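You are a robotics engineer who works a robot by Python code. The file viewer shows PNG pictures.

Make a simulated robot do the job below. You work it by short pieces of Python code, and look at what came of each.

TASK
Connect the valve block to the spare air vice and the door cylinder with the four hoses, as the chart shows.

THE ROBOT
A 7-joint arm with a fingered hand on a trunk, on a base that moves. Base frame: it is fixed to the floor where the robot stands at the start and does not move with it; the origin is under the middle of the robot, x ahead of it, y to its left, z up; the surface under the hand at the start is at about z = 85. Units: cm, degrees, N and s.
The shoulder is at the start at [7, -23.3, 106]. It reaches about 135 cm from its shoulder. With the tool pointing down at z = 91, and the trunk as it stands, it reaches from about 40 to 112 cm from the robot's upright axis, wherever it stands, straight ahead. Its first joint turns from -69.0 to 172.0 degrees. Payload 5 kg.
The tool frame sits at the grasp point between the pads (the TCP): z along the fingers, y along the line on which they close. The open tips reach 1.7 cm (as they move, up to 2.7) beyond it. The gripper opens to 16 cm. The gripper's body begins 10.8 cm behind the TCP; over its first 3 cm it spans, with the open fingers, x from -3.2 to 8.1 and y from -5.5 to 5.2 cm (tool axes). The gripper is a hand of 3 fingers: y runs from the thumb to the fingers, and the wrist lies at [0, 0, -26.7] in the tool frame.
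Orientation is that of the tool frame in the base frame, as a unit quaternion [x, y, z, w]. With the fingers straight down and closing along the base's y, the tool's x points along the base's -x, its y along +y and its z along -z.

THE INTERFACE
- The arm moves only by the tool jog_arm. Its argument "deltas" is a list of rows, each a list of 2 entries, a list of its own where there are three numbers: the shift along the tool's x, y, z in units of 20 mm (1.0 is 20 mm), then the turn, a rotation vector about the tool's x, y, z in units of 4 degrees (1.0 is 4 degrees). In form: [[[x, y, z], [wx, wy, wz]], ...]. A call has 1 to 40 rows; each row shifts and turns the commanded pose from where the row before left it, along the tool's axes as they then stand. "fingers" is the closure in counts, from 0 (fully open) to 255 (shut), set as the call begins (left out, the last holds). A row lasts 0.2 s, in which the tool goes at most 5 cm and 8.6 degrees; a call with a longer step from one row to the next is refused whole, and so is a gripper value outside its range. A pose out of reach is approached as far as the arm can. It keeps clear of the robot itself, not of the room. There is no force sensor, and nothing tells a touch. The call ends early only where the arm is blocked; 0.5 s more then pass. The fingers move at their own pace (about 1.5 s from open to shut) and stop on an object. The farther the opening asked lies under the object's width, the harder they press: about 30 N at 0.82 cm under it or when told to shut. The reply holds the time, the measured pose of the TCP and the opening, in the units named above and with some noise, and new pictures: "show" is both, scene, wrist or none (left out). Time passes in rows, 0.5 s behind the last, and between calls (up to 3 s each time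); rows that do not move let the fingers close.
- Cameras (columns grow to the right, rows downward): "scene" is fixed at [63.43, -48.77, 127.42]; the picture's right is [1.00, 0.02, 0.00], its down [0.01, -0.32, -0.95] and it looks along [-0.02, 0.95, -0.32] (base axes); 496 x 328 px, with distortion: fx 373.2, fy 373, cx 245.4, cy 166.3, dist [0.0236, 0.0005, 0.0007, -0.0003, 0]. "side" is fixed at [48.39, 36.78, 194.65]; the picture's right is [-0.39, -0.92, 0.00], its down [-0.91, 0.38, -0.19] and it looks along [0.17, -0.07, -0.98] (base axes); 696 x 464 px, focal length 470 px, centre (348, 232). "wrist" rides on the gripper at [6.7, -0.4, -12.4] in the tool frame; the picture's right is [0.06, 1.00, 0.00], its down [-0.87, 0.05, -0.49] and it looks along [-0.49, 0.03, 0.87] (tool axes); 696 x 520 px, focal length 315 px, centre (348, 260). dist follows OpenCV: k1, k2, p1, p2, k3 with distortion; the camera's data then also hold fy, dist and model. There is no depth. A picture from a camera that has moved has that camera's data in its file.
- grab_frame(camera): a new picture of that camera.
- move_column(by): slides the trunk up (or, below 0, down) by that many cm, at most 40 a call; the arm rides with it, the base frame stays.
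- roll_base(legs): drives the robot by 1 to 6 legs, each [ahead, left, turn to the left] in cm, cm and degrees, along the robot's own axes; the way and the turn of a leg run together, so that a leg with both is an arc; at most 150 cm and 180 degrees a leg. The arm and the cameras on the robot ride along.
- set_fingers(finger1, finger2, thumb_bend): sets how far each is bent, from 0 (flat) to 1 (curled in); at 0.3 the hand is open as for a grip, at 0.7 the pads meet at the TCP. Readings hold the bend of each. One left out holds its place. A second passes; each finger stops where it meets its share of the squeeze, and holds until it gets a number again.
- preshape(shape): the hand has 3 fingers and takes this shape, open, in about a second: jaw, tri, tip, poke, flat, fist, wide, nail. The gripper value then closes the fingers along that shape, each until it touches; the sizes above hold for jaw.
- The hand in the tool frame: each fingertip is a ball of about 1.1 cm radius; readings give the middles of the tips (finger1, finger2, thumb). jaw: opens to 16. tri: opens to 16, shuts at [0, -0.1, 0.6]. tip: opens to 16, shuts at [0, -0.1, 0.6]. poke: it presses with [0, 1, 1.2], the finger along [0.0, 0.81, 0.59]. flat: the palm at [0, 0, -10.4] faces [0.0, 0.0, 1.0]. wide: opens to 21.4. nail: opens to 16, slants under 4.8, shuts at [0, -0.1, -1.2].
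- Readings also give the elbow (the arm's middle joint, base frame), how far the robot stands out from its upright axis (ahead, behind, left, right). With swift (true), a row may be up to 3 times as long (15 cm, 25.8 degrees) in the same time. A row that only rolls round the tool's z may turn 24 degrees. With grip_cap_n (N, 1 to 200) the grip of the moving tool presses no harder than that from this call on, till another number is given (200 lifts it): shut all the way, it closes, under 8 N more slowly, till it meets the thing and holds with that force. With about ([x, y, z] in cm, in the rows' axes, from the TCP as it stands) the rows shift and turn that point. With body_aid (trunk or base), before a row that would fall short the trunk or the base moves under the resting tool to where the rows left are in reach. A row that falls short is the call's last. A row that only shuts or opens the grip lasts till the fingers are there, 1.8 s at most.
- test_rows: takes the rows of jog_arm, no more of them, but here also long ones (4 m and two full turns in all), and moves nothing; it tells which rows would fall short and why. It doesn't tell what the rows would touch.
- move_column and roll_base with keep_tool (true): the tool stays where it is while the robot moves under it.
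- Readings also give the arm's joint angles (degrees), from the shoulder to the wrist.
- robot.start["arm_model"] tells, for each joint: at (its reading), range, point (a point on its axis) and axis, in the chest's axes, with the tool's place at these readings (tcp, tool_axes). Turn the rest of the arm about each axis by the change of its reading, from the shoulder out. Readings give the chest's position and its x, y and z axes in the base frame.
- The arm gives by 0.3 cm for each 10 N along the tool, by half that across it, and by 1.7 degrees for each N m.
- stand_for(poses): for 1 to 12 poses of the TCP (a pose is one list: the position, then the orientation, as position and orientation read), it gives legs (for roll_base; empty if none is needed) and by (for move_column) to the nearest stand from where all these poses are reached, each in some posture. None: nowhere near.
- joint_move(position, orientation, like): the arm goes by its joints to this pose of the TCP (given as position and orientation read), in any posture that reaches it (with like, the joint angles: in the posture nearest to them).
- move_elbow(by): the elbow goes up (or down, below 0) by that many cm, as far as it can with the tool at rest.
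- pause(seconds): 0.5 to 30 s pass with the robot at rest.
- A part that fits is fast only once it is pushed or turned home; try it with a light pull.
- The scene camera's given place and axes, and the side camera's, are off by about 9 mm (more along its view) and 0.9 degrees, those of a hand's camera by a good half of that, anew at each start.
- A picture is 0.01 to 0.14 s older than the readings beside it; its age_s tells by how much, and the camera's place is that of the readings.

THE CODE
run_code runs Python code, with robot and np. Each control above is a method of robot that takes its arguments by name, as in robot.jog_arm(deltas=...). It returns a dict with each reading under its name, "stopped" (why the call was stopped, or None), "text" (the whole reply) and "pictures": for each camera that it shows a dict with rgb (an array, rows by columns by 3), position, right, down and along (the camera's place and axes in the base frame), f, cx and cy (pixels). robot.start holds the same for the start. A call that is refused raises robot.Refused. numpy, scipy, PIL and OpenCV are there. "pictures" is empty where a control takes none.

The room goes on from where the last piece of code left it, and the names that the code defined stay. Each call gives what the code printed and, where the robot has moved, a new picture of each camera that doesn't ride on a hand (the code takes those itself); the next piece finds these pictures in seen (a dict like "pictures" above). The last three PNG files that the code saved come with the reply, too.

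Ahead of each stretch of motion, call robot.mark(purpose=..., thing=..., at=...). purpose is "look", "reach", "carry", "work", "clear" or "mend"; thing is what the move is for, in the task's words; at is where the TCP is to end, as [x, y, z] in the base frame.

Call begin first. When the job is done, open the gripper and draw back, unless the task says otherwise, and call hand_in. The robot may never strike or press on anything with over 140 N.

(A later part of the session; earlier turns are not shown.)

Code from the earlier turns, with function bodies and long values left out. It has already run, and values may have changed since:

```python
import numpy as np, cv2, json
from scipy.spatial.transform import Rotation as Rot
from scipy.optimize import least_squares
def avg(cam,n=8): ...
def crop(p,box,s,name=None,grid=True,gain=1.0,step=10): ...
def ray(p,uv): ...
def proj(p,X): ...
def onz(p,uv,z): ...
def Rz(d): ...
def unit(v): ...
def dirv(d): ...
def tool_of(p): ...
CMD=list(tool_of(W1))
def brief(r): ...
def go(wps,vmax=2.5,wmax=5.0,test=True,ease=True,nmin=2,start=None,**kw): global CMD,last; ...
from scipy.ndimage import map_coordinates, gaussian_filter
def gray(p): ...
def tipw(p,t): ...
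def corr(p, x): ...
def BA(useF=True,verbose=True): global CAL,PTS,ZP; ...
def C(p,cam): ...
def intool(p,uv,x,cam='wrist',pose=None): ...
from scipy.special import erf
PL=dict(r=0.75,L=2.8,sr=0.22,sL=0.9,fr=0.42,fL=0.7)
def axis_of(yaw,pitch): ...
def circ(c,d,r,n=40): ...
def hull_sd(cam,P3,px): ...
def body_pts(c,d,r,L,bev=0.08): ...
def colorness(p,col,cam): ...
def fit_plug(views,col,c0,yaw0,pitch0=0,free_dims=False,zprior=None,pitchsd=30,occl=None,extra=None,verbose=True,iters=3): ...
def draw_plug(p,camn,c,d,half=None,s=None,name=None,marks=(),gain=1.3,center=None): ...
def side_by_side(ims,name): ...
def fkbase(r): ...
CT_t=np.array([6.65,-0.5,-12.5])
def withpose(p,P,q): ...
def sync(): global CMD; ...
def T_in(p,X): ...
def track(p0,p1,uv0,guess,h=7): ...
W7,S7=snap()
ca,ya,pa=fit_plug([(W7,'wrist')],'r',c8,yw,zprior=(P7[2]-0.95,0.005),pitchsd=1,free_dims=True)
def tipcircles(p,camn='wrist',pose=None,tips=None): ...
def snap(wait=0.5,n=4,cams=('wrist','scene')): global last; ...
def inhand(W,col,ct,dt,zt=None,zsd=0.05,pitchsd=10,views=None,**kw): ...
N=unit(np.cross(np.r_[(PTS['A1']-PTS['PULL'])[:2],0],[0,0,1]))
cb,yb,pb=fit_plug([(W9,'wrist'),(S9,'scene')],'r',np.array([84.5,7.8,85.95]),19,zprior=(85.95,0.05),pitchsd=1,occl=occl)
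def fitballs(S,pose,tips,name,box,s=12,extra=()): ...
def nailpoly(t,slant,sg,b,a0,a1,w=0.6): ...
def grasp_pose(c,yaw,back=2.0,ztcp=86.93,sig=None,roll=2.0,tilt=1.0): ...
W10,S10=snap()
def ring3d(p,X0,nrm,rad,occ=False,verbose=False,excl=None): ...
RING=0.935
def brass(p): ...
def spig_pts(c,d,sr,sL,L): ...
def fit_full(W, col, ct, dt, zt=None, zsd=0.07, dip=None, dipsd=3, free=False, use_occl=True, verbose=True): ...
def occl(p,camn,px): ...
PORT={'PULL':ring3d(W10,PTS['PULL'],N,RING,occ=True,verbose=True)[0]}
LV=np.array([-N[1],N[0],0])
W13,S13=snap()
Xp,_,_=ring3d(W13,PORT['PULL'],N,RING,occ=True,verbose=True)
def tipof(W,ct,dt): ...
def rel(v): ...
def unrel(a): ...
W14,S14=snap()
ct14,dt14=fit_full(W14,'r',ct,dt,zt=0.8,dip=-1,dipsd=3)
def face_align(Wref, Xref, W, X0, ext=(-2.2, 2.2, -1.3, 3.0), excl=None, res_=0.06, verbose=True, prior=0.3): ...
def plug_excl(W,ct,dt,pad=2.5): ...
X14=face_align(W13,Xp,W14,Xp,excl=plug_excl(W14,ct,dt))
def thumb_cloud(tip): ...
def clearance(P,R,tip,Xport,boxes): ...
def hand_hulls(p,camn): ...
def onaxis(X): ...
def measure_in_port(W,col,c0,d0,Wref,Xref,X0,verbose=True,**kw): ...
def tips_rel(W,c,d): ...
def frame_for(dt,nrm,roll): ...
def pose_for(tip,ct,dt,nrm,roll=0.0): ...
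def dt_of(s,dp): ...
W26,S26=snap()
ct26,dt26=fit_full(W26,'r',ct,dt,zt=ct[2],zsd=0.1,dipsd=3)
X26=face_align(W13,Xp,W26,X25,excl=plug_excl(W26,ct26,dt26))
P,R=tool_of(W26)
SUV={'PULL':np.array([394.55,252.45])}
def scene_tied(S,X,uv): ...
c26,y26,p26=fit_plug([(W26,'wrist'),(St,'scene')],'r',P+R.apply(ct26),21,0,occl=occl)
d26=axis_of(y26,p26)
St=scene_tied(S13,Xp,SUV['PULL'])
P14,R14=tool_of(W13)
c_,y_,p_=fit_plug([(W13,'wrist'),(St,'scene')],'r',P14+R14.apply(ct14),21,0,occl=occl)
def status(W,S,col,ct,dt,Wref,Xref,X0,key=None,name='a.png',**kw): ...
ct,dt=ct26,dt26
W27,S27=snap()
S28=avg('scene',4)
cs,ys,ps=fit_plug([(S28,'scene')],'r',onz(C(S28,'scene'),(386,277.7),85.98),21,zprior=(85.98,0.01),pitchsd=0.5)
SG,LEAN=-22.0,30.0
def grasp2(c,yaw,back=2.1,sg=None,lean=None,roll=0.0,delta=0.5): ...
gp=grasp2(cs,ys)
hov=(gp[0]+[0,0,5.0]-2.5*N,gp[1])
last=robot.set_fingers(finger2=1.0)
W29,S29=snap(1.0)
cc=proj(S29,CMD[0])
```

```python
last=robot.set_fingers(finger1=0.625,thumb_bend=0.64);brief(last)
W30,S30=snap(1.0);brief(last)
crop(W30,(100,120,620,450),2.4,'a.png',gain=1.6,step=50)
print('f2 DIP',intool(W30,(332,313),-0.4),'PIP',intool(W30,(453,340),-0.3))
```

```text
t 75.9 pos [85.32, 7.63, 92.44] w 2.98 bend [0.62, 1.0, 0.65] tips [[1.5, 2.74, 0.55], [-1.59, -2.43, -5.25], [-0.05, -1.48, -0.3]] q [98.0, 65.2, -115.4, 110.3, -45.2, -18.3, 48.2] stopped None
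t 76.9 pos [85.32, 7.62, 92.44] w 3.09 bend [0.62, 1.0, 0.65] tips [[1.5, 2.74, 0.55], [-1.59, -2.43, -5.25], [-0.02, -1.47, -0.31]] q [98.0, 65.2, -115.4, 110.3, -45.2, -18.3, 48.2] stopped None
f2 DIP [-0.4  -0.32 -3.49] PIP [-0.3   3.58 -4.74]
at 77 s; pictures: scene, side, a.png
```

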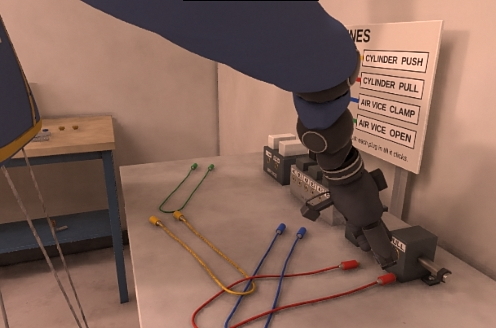

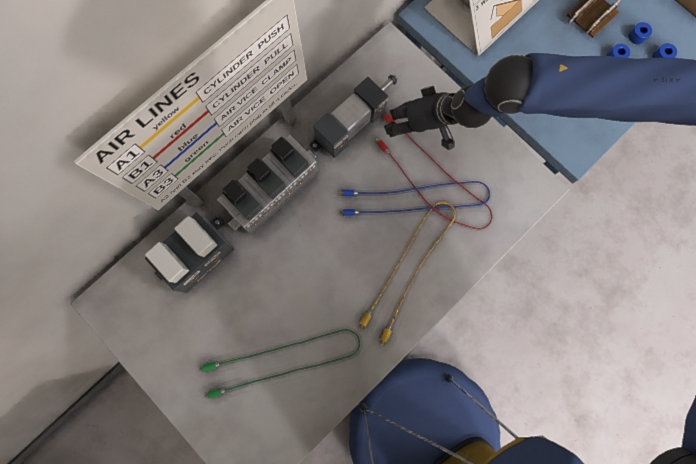

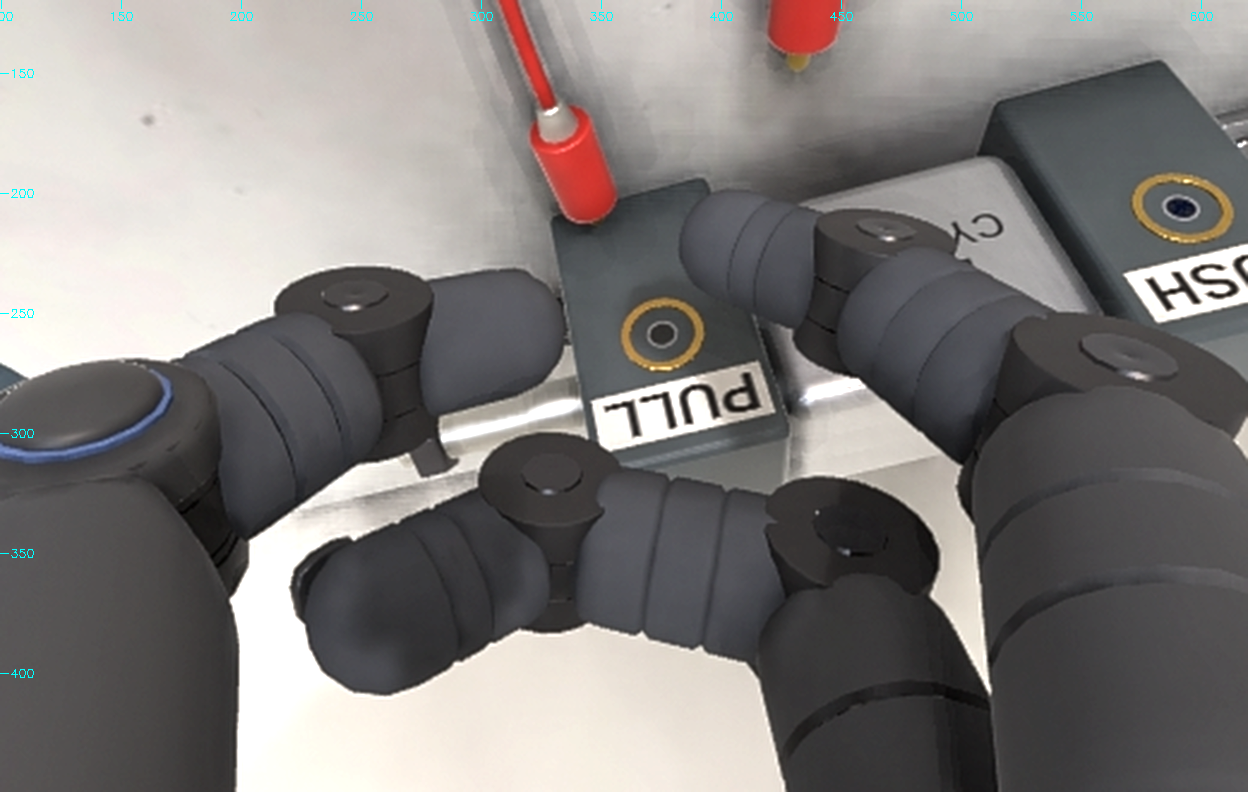

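```python
def hand_hulls(p,camn):
    P,R=p['pose'] if 'pose' in p else tool_of(p);cam=C(p,camn);H=[];ex=R.apply([1,0,0])
    W_=lambda a:P+R.apply(a);ball=lambda a,r:circ(W_(a),unit(W_(a)-cam['position']),r)
    fold=p['tips'][1][2]<-3
    for i,t in enumerate(p['tips']):
        if camn=='scene' and i<2: continue
        t=np.array(t);th=i==2;sg=-1 if th else 1;t[0]=[1.5,-1.5,0][i]
        dip=t+(([0,-2.15,-1.45] if fold else [0,-1.2,-2.3]) if th else ([0,1.7,-1.9] if t[1]>0.5 else [0,2.5,-1.1]));pip=np.array([t[0],sg*(4.6+0.45*sg*t[1]),-5.4])
        if i==1 and fold: dip=np.array([-1.5,-0.3,-3.55]);pip=np.array([-1.5,3.55,-4.7])
        r0,r1,hw=(1.17,1.15,1.2) if th else (1.04,1.05,1.1)
        H+=[np.vstack([ball(t,r0),ball(dip,r0)]),np.vstack([circ(W_(dip)+ex*hw,ex,r1),circ(W_(dip)-ex*hw,ex,r1)]),np.vstack([ball(dip,r1),ball(pip,r1+.2)]),np.vstack([ball(pip,r1+.45),ball([t[0],sg*4.0,-10],r1+.4)])]
    return H
X30=ring3d(W30,PORT['PULL'],N,RING,verbose=True)[0]
XPUSH=ring3d(W30,PTS['PUSH']+X30-PTS['PULL'],N,RING,verbose=True)[0]
print('PUSH-PULL',rel(XPUSH-X30),'vs BA',rel(PTS['PUSH']-PTS['PULL']))
DZ=4.12
c30,y30,p30=fit_plug([(W30,'wrist')],'r',cs,25,zprior=(X30[2]-DZ,0.03),pitchsd=0.5,occl=occl)
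print(rel(c30-X30))
def pinch_frame(F1,T,lean):
    p=unit(np.array(F1)-T);ez=unit(np.array([0,0,1.])-p*p[2]);ef=np.cross(ez,p)
    if ef[0]>0: ef=-ef
    a=np.radians(lean);d=np.cos(a)*ef+np.sin(a)*ez;up=np.cross(d,p)
    return np.array([d,p,up]).T      # forward, left, up in tool axes
F1c,Tc=np.array([1.5,1.4,0.58]),np.array([0,-1.47,-0.3])
def grasp3(c,yaw,back=1.9,lean=32,delta=0.55,gap=0.2,Topen=None):
    A=pinch_frame(F1c,Tc,lean);f=dirv(yaw);l=dirv(yaw+90);R=Rot.from_matrix(np.array([f,l,[0,0,1]]).T@A.T)
    Tw=np.array(c)-f*(back-PL['L']/2)-l*(np.sqrt(1.935**2-delta**2)+gap)+[0,0,delta]
    return Tw-R.apply(Tc if Topen is None else Topen),R
gp=grasp3(c30,y30);print(gp[0],np.degrees((gp[1]*CMD[1].inv()).magnitude()))
for nm,t in dict(T=Tc,F1=F1c,F1open=[1.5,2.74,.55],Tdip=[0,-3.6,-1.75],Tpip=[0,-5.4,-5.4],F2pip=[-1.5,3.55,-4.7],cam=CT_t).items(): print(nm,rel(gp[0]+gp[1].apply(t)-c30))
sync()
r=go([(gp[0]+[0,0,1.6],gp[1])],vmax=1.2,wmax=4)
W31,S31=snap();brief(last)
X31=ring3d(W31,X30,N,RING,verbose=True,occ=True)[0]
c31,y31,p31=fit_plug([(W31,'wrist')],'r',c30,y30,pitchsd=0.5,occl=occl);print(rel(c31-X31))
draw_plug(W31,'wrist',c31,axis_of(y31,0),marks=hand_hulls(W31,'wrist'),half=130,name='a.png',gain=1.6);
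```

```text
ring uv [375.44 258.56] r 0.938 n 90 mad 0.003 X [89.36 10.69 90.09]
  ring uv [591.79 205.98] r 0.927 n 90 mad 0.005 X [84.84 22.8  90.01]
PUSH-PULL [ 0.05 12.92 -0.08] vs BA [-0.09 12.95  0.06]
plug c [87.62  8.79 85.96] yaw 25.2 pitch -0.3 r 0.765 L 2.860 off [0.18] sd [0.03 0.01 0.03 0.24 0.43] rms 0.15
[-2.3  -1.16 -4.12]
[88.    8.18 86.92] 16.013509410566222
T [-0.31 -2.09  0.55]
F1 [-0.57  1.26  0.55]
F1open [-0.32  2.42  1.17]
Tdip [-1.44 -4.38  0.79]
Tpip [-3.59 -7.06  2.98]
F2pip [-0.17  0.4   6.92]
cam [-11.72  -2.38   8.53]
t 78.8 pos [88.07, 8.0, 88.39] w 3.09 bend [0.62, 1.0, 0.65] tips [[1.5, 2.74, 0.55], [-1.59, -2.43, -5.25], [-0.02, -1.47, -0.31]] q [91.0, 66.3, -113.1, 100.2, -33.4, 0.1, 44.0] stopped None
   err [ 0.07 -0.18 -0.13] [0.02 0.32 0.27]
t 79.3 pos [88.1, 8.03, 88.37] w 3.09 bend [0.62, 1.0, 0.65] tips [[1.5, 2.74, 0.55], [-1.59, -2.43, -5.25], [-0.02, -1.47, -0.31]] q [91.0, 66.3, -113.1, 100.2, -33.3, 0.0, 44.0] stopped None
  ring uv [400.79 287.17] r 0.931 n 90 mad 0.003 X [89.45 10.61 90.02]
plug c [87.68  8.69 85.93] yaw 25.4 pitch -0.2 r 0.765 L 2.860 off [0.18] sd [0.05 0.03 0.06 0.17 0.42] rms 0.16
[-2.34 -1.17 -4.09]
at 79 s; pictures: scene, side, a.png
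```

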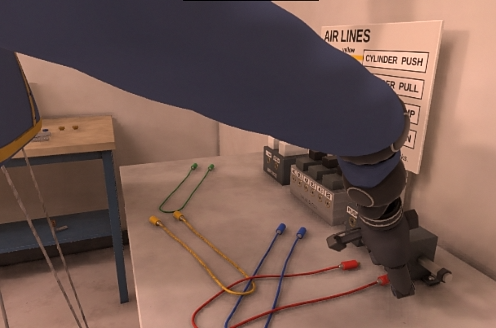

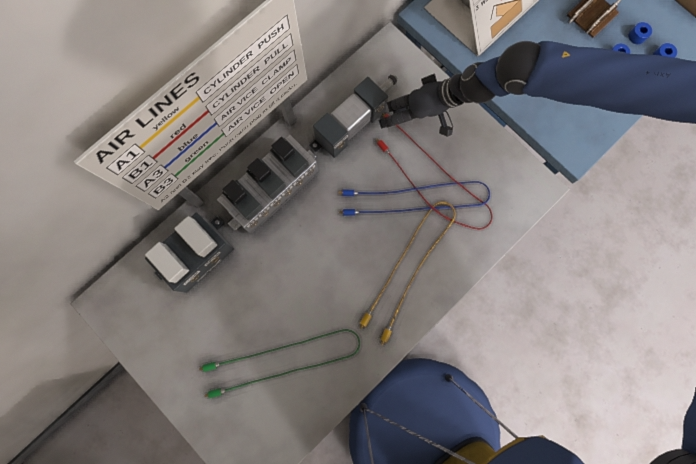

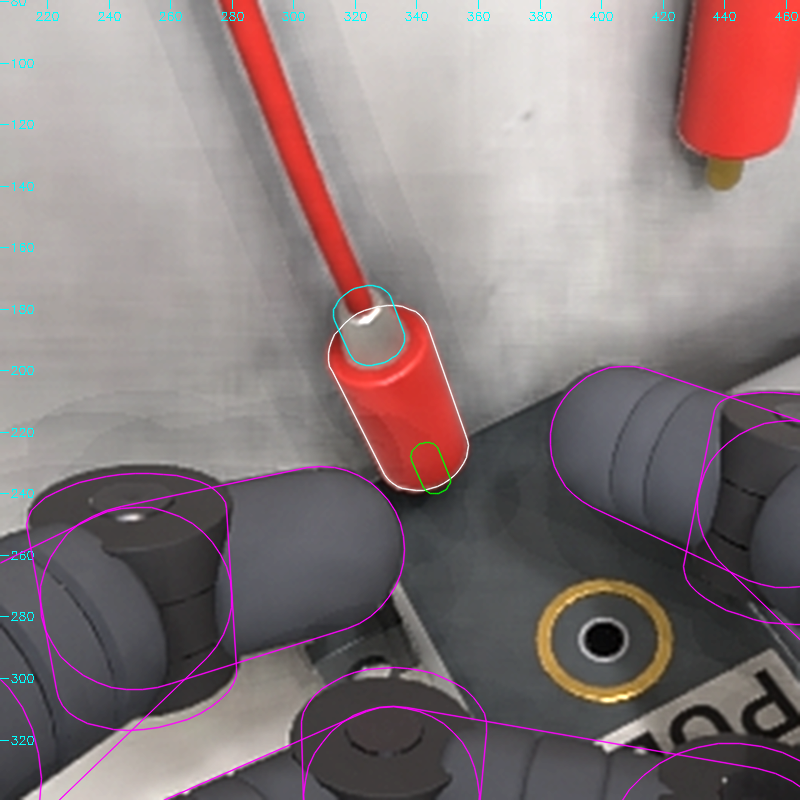

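```python
def rel_plug(W,c,yaw,pts_):
    P,R=tool_of(W);M=np.array([dirv(yaw),dirv(yaw+90),[0,0,1]]);return [M@(P+R.apply(t)-c) for t in pts_]
sync()
gp=grasp3(c31,y31,back=2.05,lean=26,delta=0.45,gap=0.2)
r=go([(gp[0]+[0,0,0.7],gp[1]),gp],vmax=0.5,wmax=3)
W32,S32=snap();brief(last)
X32=ring3d(W32,X31,N,RING,verbose=True,occ=True)[0]
c32,y32,p32=fit_plug([(W32,'wrist')],'r',c31+X32-X31,y31,pitchsd=0.5,occl=occl);print(rel(c32-X32))
print('thumb, finger rel plug',rel_plug(W32,c32,y32,[W32['tips'][2],W32['tips'][0]]),rel_plug(W32,c31+X32-X31,y32,[W32['tips'][2],W32['tips'][0]]))
draw_plug(W32,'wrist',c32,axis_of(y32,0),marks=tipcircles(W32),half=100,name='a.png',gain=1.6);
cc=proj(S32,CMD[0]); crop(S32,(cc[0]-50,cc[1]-50,cc[0]+50,cc[1]+40),10,'b.png',gain=1.8)
```

```text
t 80.8 pos [87.89, 8.15, 86.56] w 3.09 bend [0.62, 1.0, 0.65] tips [[1.5, 2.74, 0.55], [-1.59, -2.43, -5.25], [-0.02, -1.47, -0.31]] q [91.7, 63.4, -114.3, 97.3, -37.5, 2.6, 46.2] stopped None
   err [-0.08  0.15 -0.17] [ 0.13 -0.35 -0.02]
t 81.3 pos [87.9, 8.15, 86.57] w 3.09 bend [0.62, 1.0, 0.65] tips [[1.5, 2.74, 0.55], [-1.59, -2.43, -5.25], [-0.02, -1.47, -0.31]] q [91.7, 63.4, -114.3, 97.3, -37.5, 2.6, 46.2] stopped None
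  ring uv [420.32 319.4 ] r 0.942 n 43 mad 0.002 X [89.33 10.65 89.91]
plug c [87.57  8.74 85.82] yaw 25.4 pitch 0.0 r 0.765 L 2.860 off [0.16] sd [0.05 0.03 0.05 0.16 0.41] rms 0.21
[-2.31 -1.17 -4.09]
thumb, finger rel plug [array([-0.53, -2.02,  0.42]), array([-0.14,  2.48,  0.98])] [array([-0.51, -2.03,  0.42]), array([-0.12,  2.48,  0.98])]
at 81 s; pictures: scene, side, a.png, b.png
```

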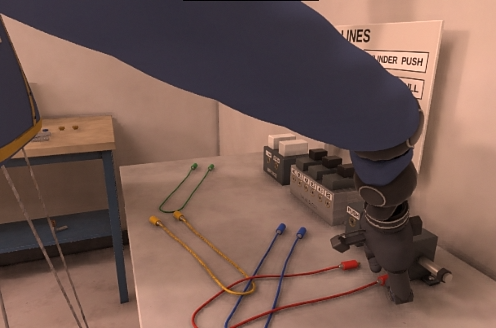

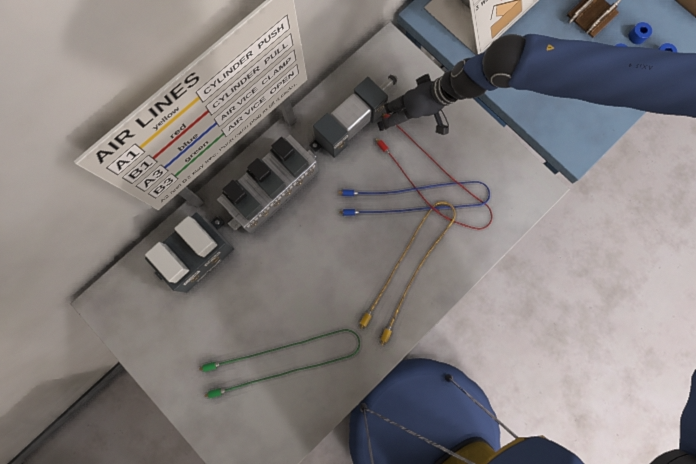

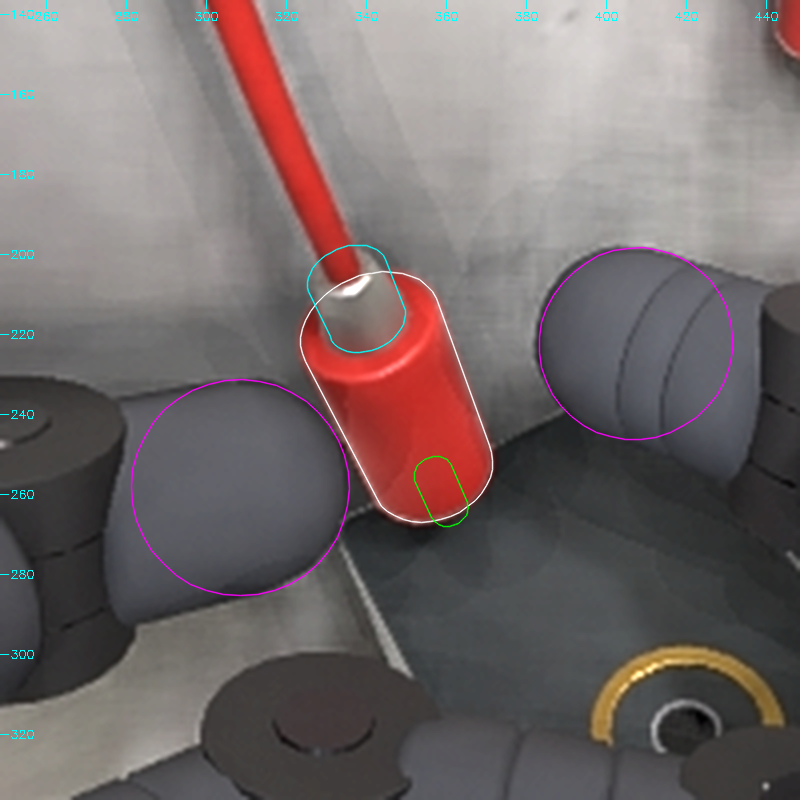

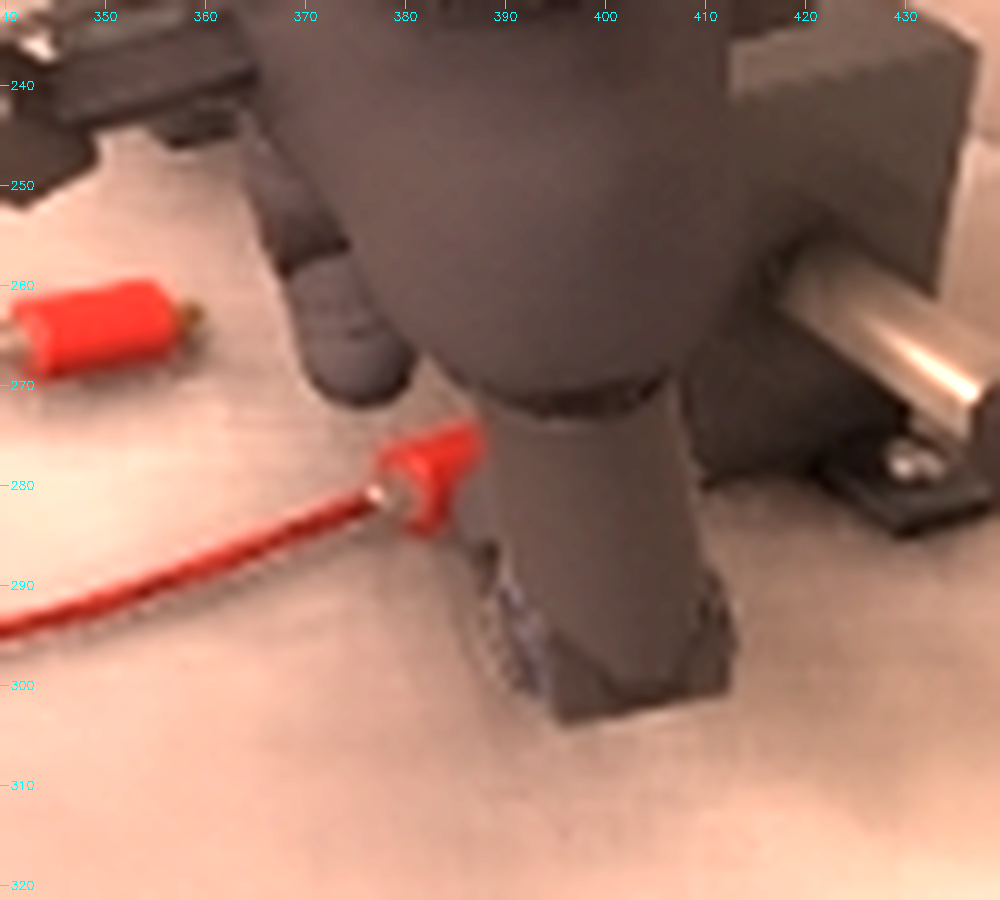

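```python
r=go([(CMD[0]+[0,0,-0.2]-0.08*dirv(y32),CMD[1])],nmin=1)
W33,S33=snap();brief(last)
c33,y33,p33=fit_plug([(W33,'wrist')],'r',c32,y32,pitchsd=0.5,occl=occl)
print('thumb, finger rel plug',rel_plug(W33,c33,y33,[W33['tips'][2],W33['tips'][0]]))
for a in [(337,207),(350,262),(420,300),(330,258),(388,222),(247,242)]:
    m,e=track(W32,W33,np.array(a,float),a,h=10);print(a,m-a,round(e,2))
cam=C(W32,'wrist');print('per -0.1 z',proj(cam,c32+[0,0,0.1])-proj(cam,c32),'per -0.1 fwd',proj(cam,c32+0.1*dirv(y32))-proj(cam,c32))
```

```text
t 82.0 pos [87.8, 8.0, 86.61] w 3.0 bend [0.62, 1.0, 0.65] tips [[1.5, 2.74, 0.55], [-1.59, -2.43, -5.25], [-0.02, -1.43, -0.48]] q [91.6, 63.4, -114.3, 97.3, -37.4, 2.5, 46.1] stopped None
   err [-0.1   0.03  0.08] [ 0.13 -0.35 -0.02]
t 82.5 pos [87.81, 8.01, 86.6] w 3.01 bend [0.62, 1.0, 0.65] tips [[1.5, 2.74, 0.55], [-1.59, -2.43, -5.25], [-0.02, -1.43, -0.48]] q [91.6, 63.4, -114.3, 97.3, -37.4, 2.5, 46.1] stopped None
plug c [87.53  8.67 86.06] yaw 25.0 pitch -0.3 r 0.765 L 2.860 off [0.2] sd [0.05 0.03 0.05 0.16 0.4 ] rms 0.19
thumb, finger rel plug [array([-0.65, -2.08,  0.37]), array([-0.23,  2.44,  0.77])]
(337, 207) [3.89 4.03] 0.18
(350, 262) [2.79 3.54] 0.25
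(420, 300) [3.09 3.96] 0.18
(330, 258) [ 1.2  -0.66] 0.45
(388, 222) [-0.06 -0.01] 0.16
(247, 242) [2.59 1.37] 0.2
per -0.1 z [0.89 1.42] per -0.1 fwd [0.57 1.31]
at 82 s; pictures: scene, side
```

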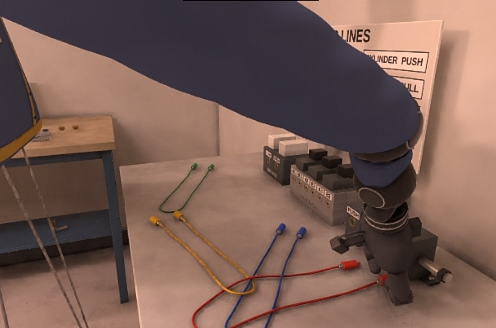

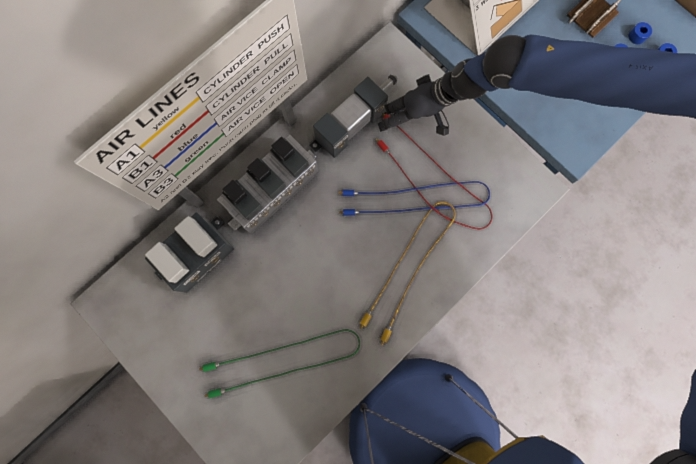

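```python
r=go([(CMD[0]+[0,0,0.17],CMD[1])],nmin=1)
last=robot.set_fingers(finger1=0.675);brief(last)
last=robot.set_fingers(finger1=0.75,thumb_bend=0.70);brief(last)
W34,S34=snap(1.0);brief(last)
def Dof(W): return np.linalg.norm(W['tips'][0]-W['tips'][2])
print('D',Dof(W34))
P,R=tool_of(W34)
c34,y34,p34=fit_plug([(W34,'wrist')],'r',c33,y33,pitchsd=3,occl=occl)
print('thumb, finger rel plug',rel_plug(W34,c34,y34,[W34['tips'][2],W34['tips'][0]]))
draw_plug(W34,'wrist',c34,axis_of(y34,p34),marks=tipcircles(W34),half=80,name='a.png',gain=1.6);
cc=proj(S34,CMD[0]); crop(S34,(cc[0]-50,cc[1]-50,cc[0]+50,cc[1]+40),10,'b.png',gain=1.8)
```

```text
t 83.1 pos [87.8, 8.25, 86.75] w 2.94 bend [0.62, 1.0, 0.65] tips [[1.5, 2.74, 0.55], [-1.59, -2.43, -5.25], [-0.02, -1.43, -0.48]] q [91.7, 63.5, -114.2, 97.4, -37.6, 2.5, 46.2] stopped None
   err [-0.1   0.28  0.05] [ 0.13 -0.35 -0.02]
t 84.0 pos [87.8, 8.25, 86.74] w 2.15 bend [0.67, 1.0, 0.65] tips [[1.56, 1.7, 0.58], [-1.59, -2.43, -5.25], [0.01, -1.48, -0.3]] q [91.7, 63.5, -114.2, 97.4, -37.6, 2.5, 46.2] stopped None
t 85.0 pos [87.76, 7.98, 86.62] w 1.44 bend [0.66, 1.0, 0.74] tips [[1.46, 1.92, 0.56], [-1.51, -2.49, -5.2], [0.01, -0.47, 0.1]] q [91.7, 63.5, -114.3, 97.4, -37.7, 2.6, 46.1] stopped None
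t 86.0 pos [87.77, 8.0, 86.63] w 1.43 bend [0.66, 1.0, 0.75] tips [[1.46, 1.92, 0.56], [-1.51, -2.49, -5.2], [0.01, -0.64, 0.14]] q [91.7, 63.5, -114.3, 97.4, -37.7, 2.6, 46.1] stopped None
D 2.971952220342716
plug c [87.34  9.17 86.01] yaw 34.1 pitch -0.5 r 0.765 L 2.860 off [0.2] sd [0.11 0.07 0.12 0.28 1.64] rms 0.36
thumb, finger rel plug [array([-0.53, -1.69,  0.23]), array([-0.33,  1.26,  0.51])]
at 86 s; pictures: scene, side, a.png, b.png
```

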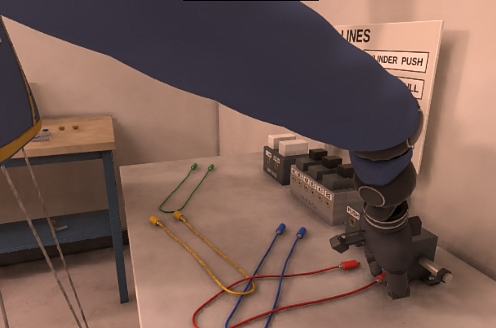

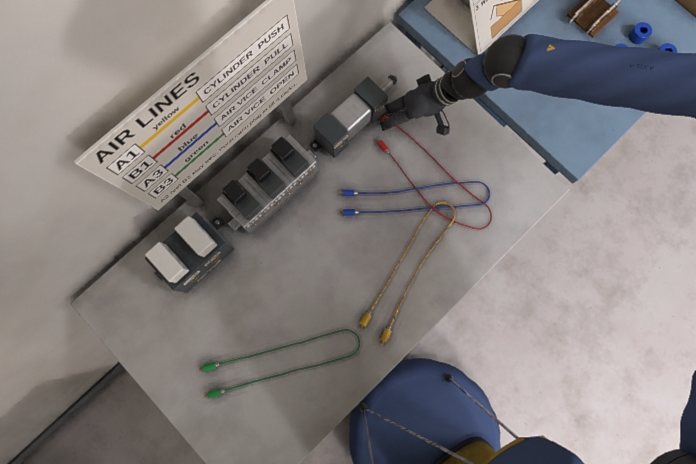

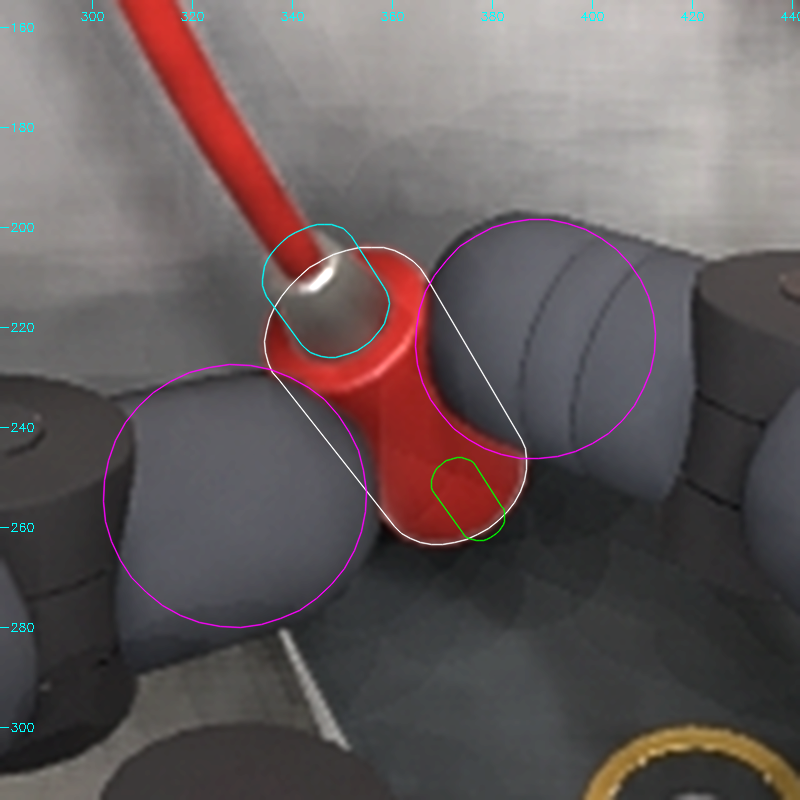

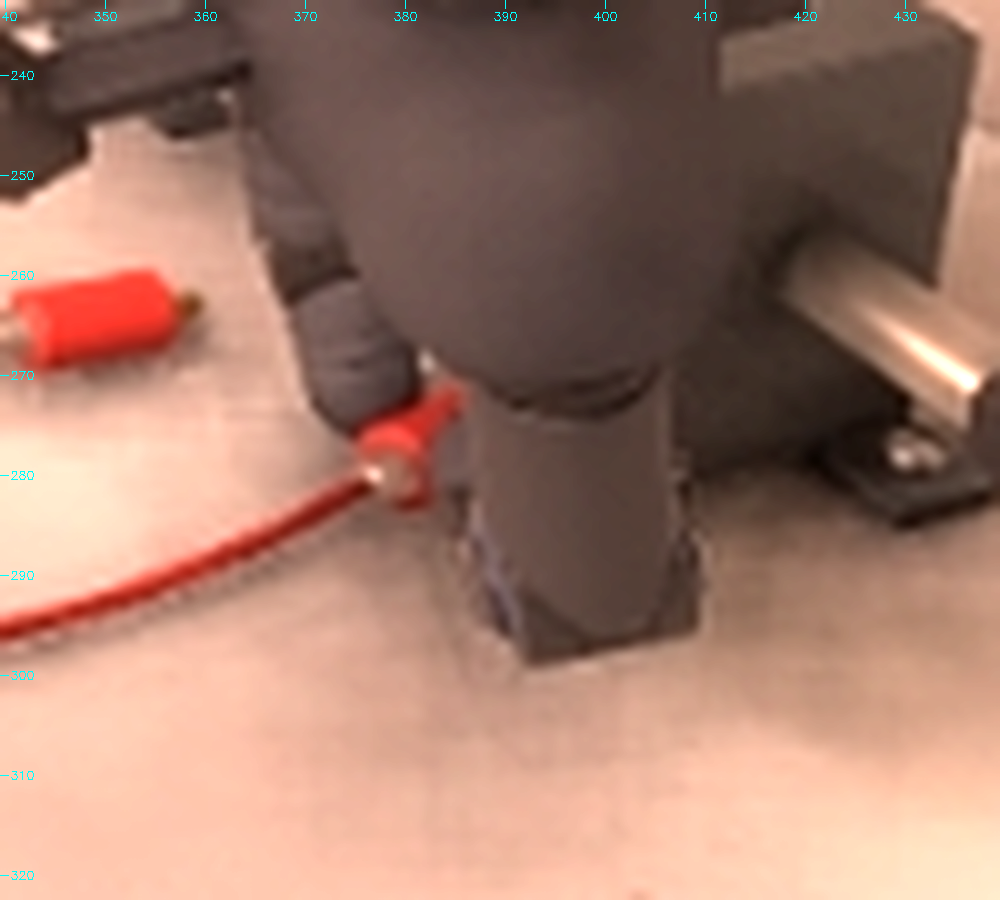

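```python
PL.update(fr=0.45,fr2=0.3,fL=0.7,hr=0.2)
def fit2(W,col,c0,d0,free=(),pitchsd=20,extra=None,verbose=True,use_occl=True,views=None):
    cam=C(W,'wrist');cm=colorness(W,col,'wrist');names=['r','L','fr','fr2','fL']
    y0=np.degrees(np.arctan2(d0[1],d0[0]));p0=np.degrees(np.arcsin(d0[2]));nom=np.array([PL[k] for k in names])
    x=np.r_[c0,y0,p0,nom,0.2]
    def parts(x):
        c=x[:3];d=axis_of(x[3],x[4]);r,L,fr,fr2,fL=x[5:10]
        return body_pts(c,d,r,L),np.vstack([circ(c-d*L/2,d,fr,24),circ(c-d*(L/2+fL),d,fr2,24)]),np.vstack([circ(c-d*(L/2+fL),d,PL['hr'],16),circ(c-d*(L/2+fL+1.5),d,PL['hr'],16)]),spig_pts(c,d,PL['sr'],PL['sL'],L)
    for it in range(4):
        B,F,H,Sp=parts(x);q=proj(cam,np.vstack([B,F]));m=[10,5,3.5,3.5][it]
        x0,y0_=np.floor(q.min(0)-m-1).astype(int);x1,y1=np.ceil(q.max(0)+m+1).astype(int)
        yy,xx=np.mgrid[max(y0_,0):min(y1,519)+1,max(x0,0):min(x1,695)+1];px=np.c_[xx.ravel(),yy.ravel()].astype(float)
        sb,sf,sh,ss=[hull_sd(cam,h,px) for h in (B,F,H,Sp)];fre=~occl(W,'wrist',px) if use_occl else np.ones(len(px),bool)
        ok=fre&(np.abs(np.maximum(sb,-sf))<m)&(sh>2.5)
        if col in 'ry': ok&=~((ss<2)&(sb>-2.5)&(np.min(ss[sb>1])<0))
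        v=cm[yy,xx].ravel();ins=(np.maximum(sb,-sf)<-1.5)&fre
        # local brightness of the colour, so that shade does not move the edges
        vi=(v*ins).reshape(yy.shape);wi=ins.reshape(yy.shape).astype(float);hi=(gaussian_filter(vi,3)/np.maximum(gaussian_filter(wi,3),1e-6)).ravel()
        hg=np.percentile(v[ins],60);hi=np.clip(hi,0.5*hg,1.3*hg) if it>1 else hg
        lo=np.median(v[(sb>2.5)&(sh>3)&fre]);v=np.clip((v-lo)/(0.9*(hi-lo)),0,1)
        def res(x):
            B,F,H,Sp=parts(x);w=[3,1.8,1.4,1.4][it];P_=px[ok]
            mdl=(0.5-0.5*erf((hull_sd(cam,B,P_)-x[10])/w))*(0.5+0.5*erf((hull_sd(cam,F,P_)+x[10])/w))
            pr=[(x[4]-p0)/pitchsd,(x[10]-0.1)/0.15]+[(x[5+i]-nom[i])/(0.1 if k in free else 0.0005) for i,k in enumerate(names)]
            if extra is not None: pr+=list(extra(x[:3],axis_of(x[3],x[4])))
            return np.r_[(mdl-v[ok])/0.3,pr]
        s=least_squares(res,x,x_scale=[.1,.1,.1,3,3,.1,.1,.1,.1,.1,.5],loss='soft_l1');x=s.x
    sd=np.sqrt(np.diag(np.linalg.inv(s.jac.T@s.jac)))
    if verbose: print('  plug',x[:3],'yaw %.1f pitch %.1f'%(x[3],x[4]),'dims',np.round(x[5:10],3).tolist() if free else '','off %.2f'%x[10],'sd',sd[:5],'rms %.2f'%np.sqrt(np.mean(s.fun**2)))
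    return x[:3].copy(),axis_of(x[3],x[4])
for nm,W,c_,y_ in [('W32',W32,c32,y32),('W31',W31,c31,y31),('W10',W10,cb,17.5),('W7',W7,ca,15.6)]:
    fit2(W,'r',c_,dirv(y_),free=('fr','fr2'),pitchsd=0.1,use_occl=nm[1]=='3')
    fit2(W,'r',c_,dirv(y_),use_occl=nm[1]=='3')
```

```text
plug [87.55  8.71 85.85] yaw 25.3 pitch 0.0 dims [0.765, 2.86, 0.444, 0.375, 0.7] off 0.09 sd [0.05 0.03 0.05 0.13 0.1 ] rms 0.23
  plug [87.52  8.7  85.88] yaw 25.2 pitch 0.7 dims  off -0.04 sd [0.03 0.02 0.03 0.13 0.31] rms 0.25
  plug [87.66  8.67 85.96] yaw 25.2 pitch -0.0 dims [0.765, 2.86, 0.458, 0.357, 0.7] off 0.11 sd [0.06 0.03 0.06 0.14 0.1 ] rms 0.20
  plug [87.58  8.62 86.04] yaw 25.2 pitch -0.0 dims  off -0.06 sd [0.04 0.02 0.04 0.14 0.33] rms 0.22
  plug [84.17  7.9  86.06] yaw 17.4 pitch 0.0 dims [0.765, 2.86, 0.447, 0.405, 0.7] off 0.04 sd [0.03 0.03 0.07 0.17 0.1 ] rms 0.15
  plug [84.17  7.91 86.04] yaw 17.3 pitch 0.6 dims  off 0.02 sd [0.03 0.03 0.07 0.21 0.53] rms 0.16
  plug [84.32  6.75 85.94] yaw 15.5 pitch 0.0 dims [0.765, 2.86, 0.466, 0.385, 0.7] off 0.12 sd [0.03 0.02 0.07 0.15 0.1 ] rms 0.15
  plug [84.28  6.72 86.04] yaw 15.6 pitch -0.4 dims  off -0.01 sd [0.03 0.02 0.06 0.17 0.47] rms 0.17
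at 86 s; pictures: none, as the robot has not moved
```

```python
PL.update(fr2=0.34)
def tool_cd(W,c,d):
    P,R=tool_of(W);return R.inv().apply(c-P),R.inv().apply(d)
def world_cd(W,ct,dt):
    P,R=tool_of(W);return P+R.apply(ct),R.apply(dt)
def inhand2(W,col,ct,dt,**kw):
    c,d=fit2(W,col,*world_cd(W,ct,dt),verbose=False,**kw);ct,dt=tool_cd(W,c,d)
    p=unit(W['tips'][0]-W['tips'][2]);up=unit(np.cross(dt,p));mid=(W['tips'][0]+W['tips'][2])/2-ct
    print('  in tool',ct,'dir',np.round(dt,3).tolist(),'| world yaw-N %.1f pitch %.1f'%(np.degrees(np.arctan2(d@LV,d@N)),np.degrees(np.arcsin(d[2]))),'| pinch along %.2f up %.2f skew %.1f D %.2f'%(mid@dt,mid@up,np.degrees(np.arcsin(p@dt)),Dof(W)))
    return ct,dt
ct,dt=inhand2(W34,'r',*tool_cd(W34,c34,axis_of(y34,0)))
def square_pose(R,ct,dt,tip,nrm=None,roll=0.0):
    # least turn that lays the plug along nrm, then a roll about it
    nrm=N if nrm is None else nrm;d=R.apply(dt)
    Ry=Rz(np.degrees(np.arctan2(nrm[1],nrm[0])-np.arctan2(d[1],d[0])));d=Ry.apply(d);ax=np.cross(d,nrm)
    R2=Rot.from_rotvec(-np.radians(roll)*nrm)*Rot.from_rotvec(ax)*Ry*R
    return np.array(tip)-R2.apply(ct+dt*(PL['L']/2+PL['sL'])),R2
sync();Xn=X32+(c33-c32)
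tp=square_pose(CMD[1],ct,dt,PORT['PULL']-0.9*N)
robot.mark(purpose='carry',thing='red hose plug to CYLINDER PULL',at=[float(v) for v in tp[0]+1.8*N])
r=go([(CMD[0]-0.7*N+[0,0,1.2],CMD[1]),tp],vmax=0.8,wmax=4)
W35,S35=snap();brief(last)
ct35,dt35=inhand2(W35,'r',ct,dt)
X35=face_align(W30,X30,W35,PORT['PULL'],excl=plug_excl(W35,ct35,dt35,pad=4))
print('port-tip',rel(X35-tipof(W35,ct35,dt35)))
draw_plug(W35,'wrist',*world_cd(W35,ct35,dt35),marks=[circ(X35,N,0.29),circ(X35,N,RING)],half=70,name='a.png',gain=1.8);
draw_plug(scene_tied(S35,X35,SUV['PULL']),'scene',*world_cd(W35,ct35,dt35),marks=[circ(X35,N,RING)],half=30,name='b.png',gain=2);
```

```text
in tool [0.56 0.85 1.06] dir [-0.772, 0.447, 0.452] | world yaw-N 13.8 pitch 0.7 | pinch along -0.55 up 0.50 skew 4.2 D 2.97
t 88.0 pos [86.47, 8.48, 90.9] w 1.43 bend [0.66, 1.0, 0.75] tips [[1.46, 1.92, 0.56], [-1.51, -2.49, -5.2], [0.03, -0.53, 0.08]] q [93.9, 65.4, -111.8, 104.4, -42.4, -7.0, 62.4] stopped None
   err [0.02 0.17 0.  ] [ 0.32 -0.07 -0.11]
t 88.5 pos [86.46, 8.49, 90.87] w 1.43 bend [0.66, 1.0, 0.75] tips [[1.46, 1.92, 0.56], [-1.51, -2.49, -5.2], [0.03, -0.53, 0.08]] q [93.9, 65.3, -111.9, 104.4, -42.4, -7.0, 62.4] stopped None
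  in tool [0.55 0.85 1.06] dir [-0.781, 0.441, 0.443] | world yaw-N -0.7 pitch 0.5 | pinch along -0.55 up 0.54 skew 3.5 D 2.88
  face X [89.33 10.74 89.89] n 2652 corr 0.98
port-tip [ 0.75 -0.08 -0.29]
at 89 s; pictures: scene, side, a.png, b.png
```

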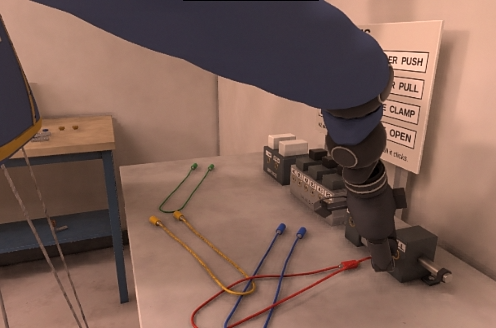

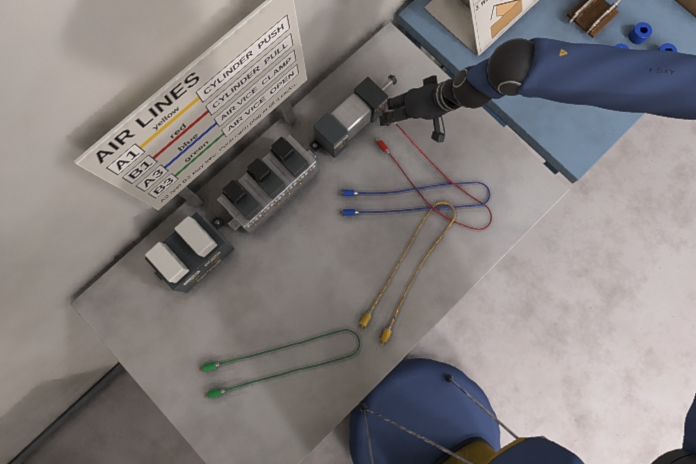

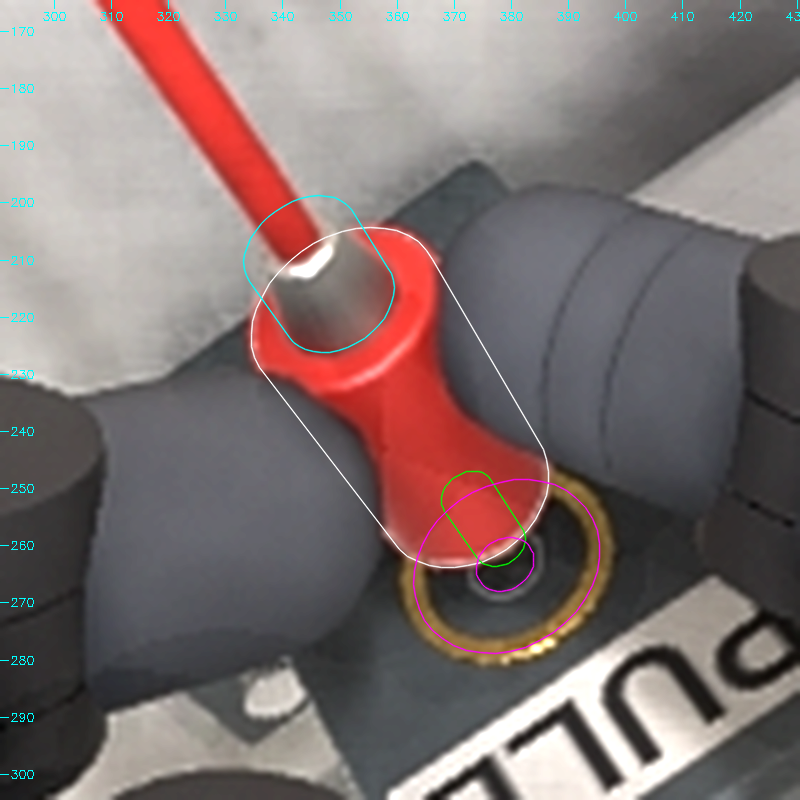

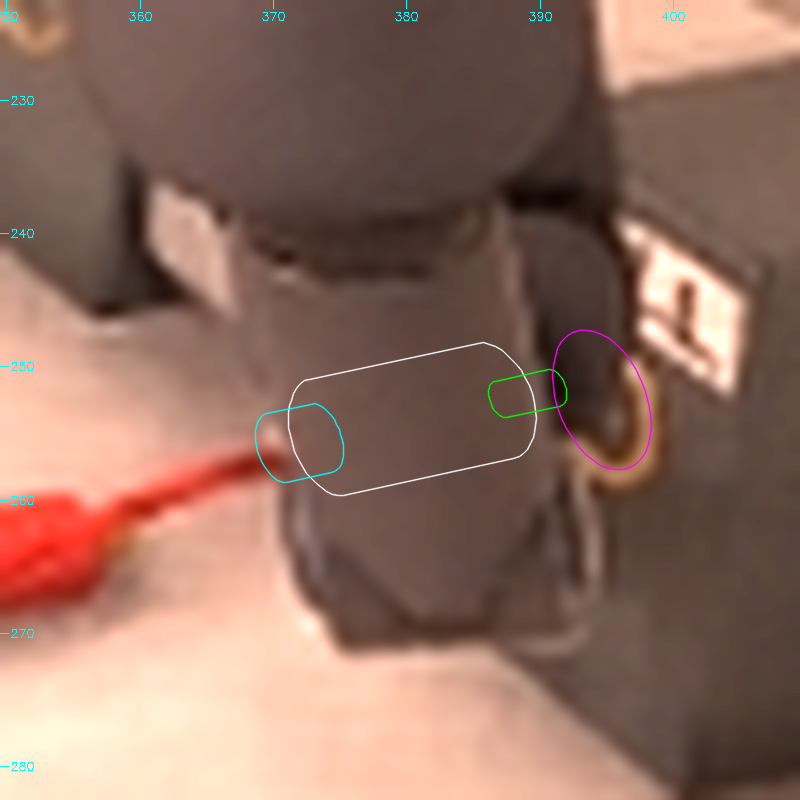

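```python
def look(col,ct,dt,Wref,Xref,X0,ext=(-2.2,2.2,-1.3,3.0),draw=None,wait=0.5,S=False):
    o=snap(wait,cams=('wrist','scene') if S else ('wrist',));W=o[0]
    c2,d2=inhand2(W,col,ct,dt,extra=lambda c,d:[((c-world_cd(W,ct,dt)[0])@unit(c-C(W,'wrist')['position']))/0.04])
    X=face_align(Wref,Xref,W,X0,ext=ext,excl=plug_excl(W,c2,d2,pad=4),verbose=False)
    print('  tips',last['fingertips'][0],last['fingertips'][2],'slip along %.2f'%((c2-ct)@dt),'| port-tip old grasp',rel(X-tipof(W,ct,dt)),'now',rel(X-tipof(W,c2,d2)))
    if draw: draw_plug(W,'wrist',*world_cd(W,c2,d2),marks=[circ(X,N,0.29),circ(X,N,RING)],half=60,name=draw,gain=1.8)
    return (W,X,c2,d2)+((o[1],) if S else ())
def step(a,**kw): return go([(CMD[0]+unrel(a),CMD[1])],ease=False,nmin=1,**kw)
ct,dt=ct35,dt35;W35['excl']=plug_excl(W35,ct,dt,pad=4)
robot.mark(purpose='work',thing='red hose plug into CYLINDER PULL',at=[float(v) for v in CMD[0]+1.7*N])
step([0.55,-0.08,-0.26],vmax=0.3)
W36,X36,c2,d2=look('r',ct,dt,W30,X30,X35,draw='a.png')
```

```text
t 89.4 pos [86.99, 8.42, 90.72] w 1.43 bend [0.66, 1.0, 0.75] tips [[1.46, 1.92, 0.56], [-1.51, -2.49, -5.2], [0.03, -0.53, 0.08]] q [93.6, 64.9, -111.8, 103.6, -42.1, -6.8, 62.2] stopped None
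   err [ 0.   -0.01  0.08] [ 0.45  0.14 -0.05]
  in tool [0.55 0.85 1.06] dir [-0.78, 0.439, 0.446] | world yaw-N -0.8 pitch 0.3 | pinch along -0.55 up 0.54 skew 3.5 D 2.88
  tips [1.46, 1.92, 0.56] [0.03, -0.53, 0.08] slip along -0.01 | port-tip old grasp [ 0.25 -0.02  0.02] now [ 0.25 -0.02  0.03]
at 90 s; pictures: scene, side, a.png
```

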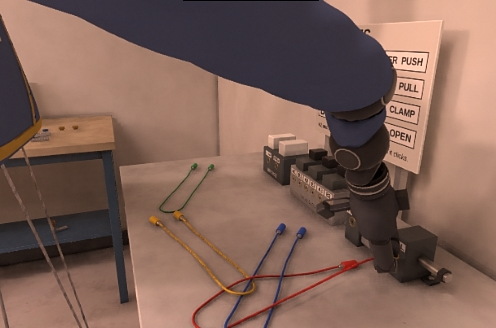

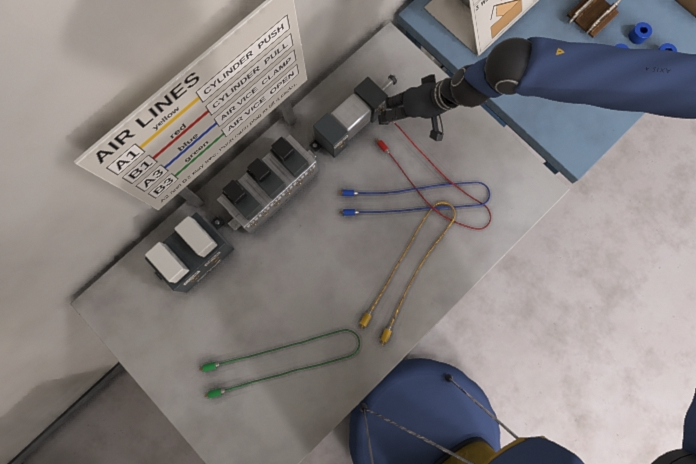

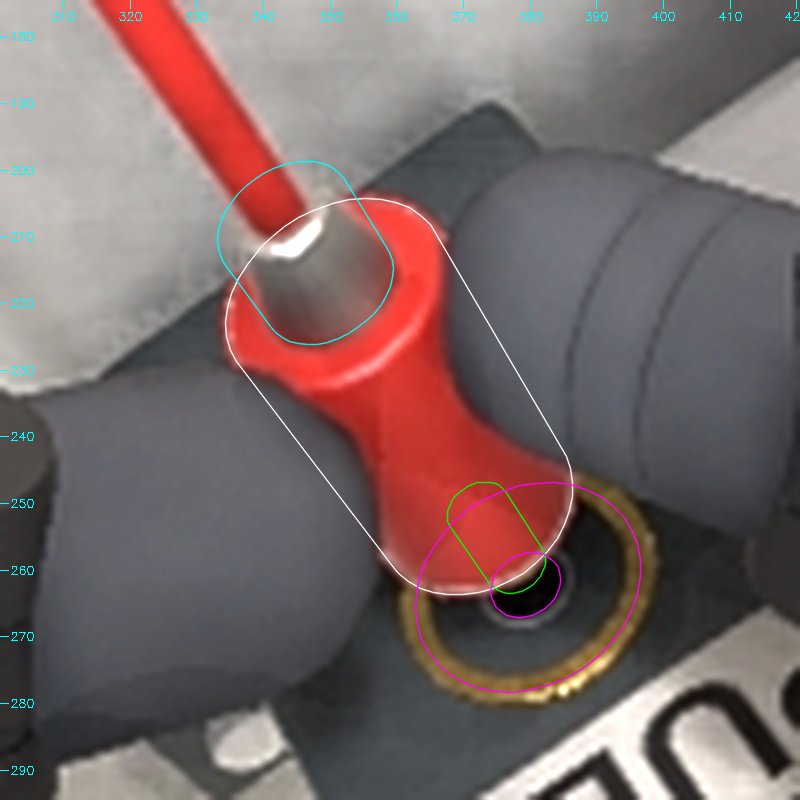

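```python
e0=rel(X36-tipof(W36,ct,dt))[0];tot=0;Xl=X36;HIST=[]
for k,a in enumerate([[0.4,-0.02,0.03],[0.2,0,0],[0.2,0,0],[0.2,0,0]]):
    step(a,vmax=0.25);tot+=a[0]
    W,Xl,c2,d2=look('r',ct,dt,W30,X30,Xl,draw='a.png');HIST.append(W)
    lag=rel(Xl-tipof(W,ct,dt))[0]-(e0-tot);print('== fed %.2f lag %.2f'%(tot,lag))
    if lag>0.13 or np.linalg.norm(c2-ct)>0.12 or np.degrees(np.arccos(d2@dt))>3: break
```

```text
t 90.6 pos [87.35, 8.63, 90.84] w 1.43 bend [0.66, 1.0, 0.75] tips [[1.46, 1.92, 0.56], [-1.51, -2.49, -5.2], [0.03, -0.53, 0.08]] q [93.5, 64.5, -111.6, 103.1, -42.2, -6.5, 62.1] stopped None
   err [-0.02  0.08  0.17] [ 0.45  0.14 -0.05]
  in tool [0.55 0.85 1.05] dir [-0.791, 0.449, 0.417] | world yaw-N -1.0 pitch 2.1 | pinch along -0.53 up 0.54 skew 3.4 D 2.88
  tips [1.46, 1.92, 0.56] [0.03, -0.53, 0.08] slip along -0.01 | port-tip old grasp [-0.04 -0.   -0.06] now [-0.03  0.01 -0.14]
== fed 0.40 lag 0.11
t 91.7 pos [87.43, 8.72, 90.78] w 1.45 bend [0.66, 1.0, 0.75] tips [[1.46, 1.92, 0.56], [-1.51, -2.49, -5.2], [0.03, -0.53, 0.08]] q [93.4, 64.4, -111.6, 102.8, -42.2, -6.3, 62.0] stopped None
   err [-0.13  0.1   0.11] [ 0.35  0.26 -0.05]
  in tool [0.55 0.85 1.04] dir [-0.794, 0.46, 0.397] | world yaw-N -0.7 pitch 3.3 | pinch along -0.51 up 0.55 skew 3.6 D 2.88
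  tips [1.46, 1.92, 0.56] [0.03, -0.53, 0.08] slip along -0.01 | port-tip old grasp [-0.16  0.    0.01] now [-0.15  0.01 -0.12]
== fed 0.60 lag 0.19
at 92 s; pictures: scene, side, a.png
```

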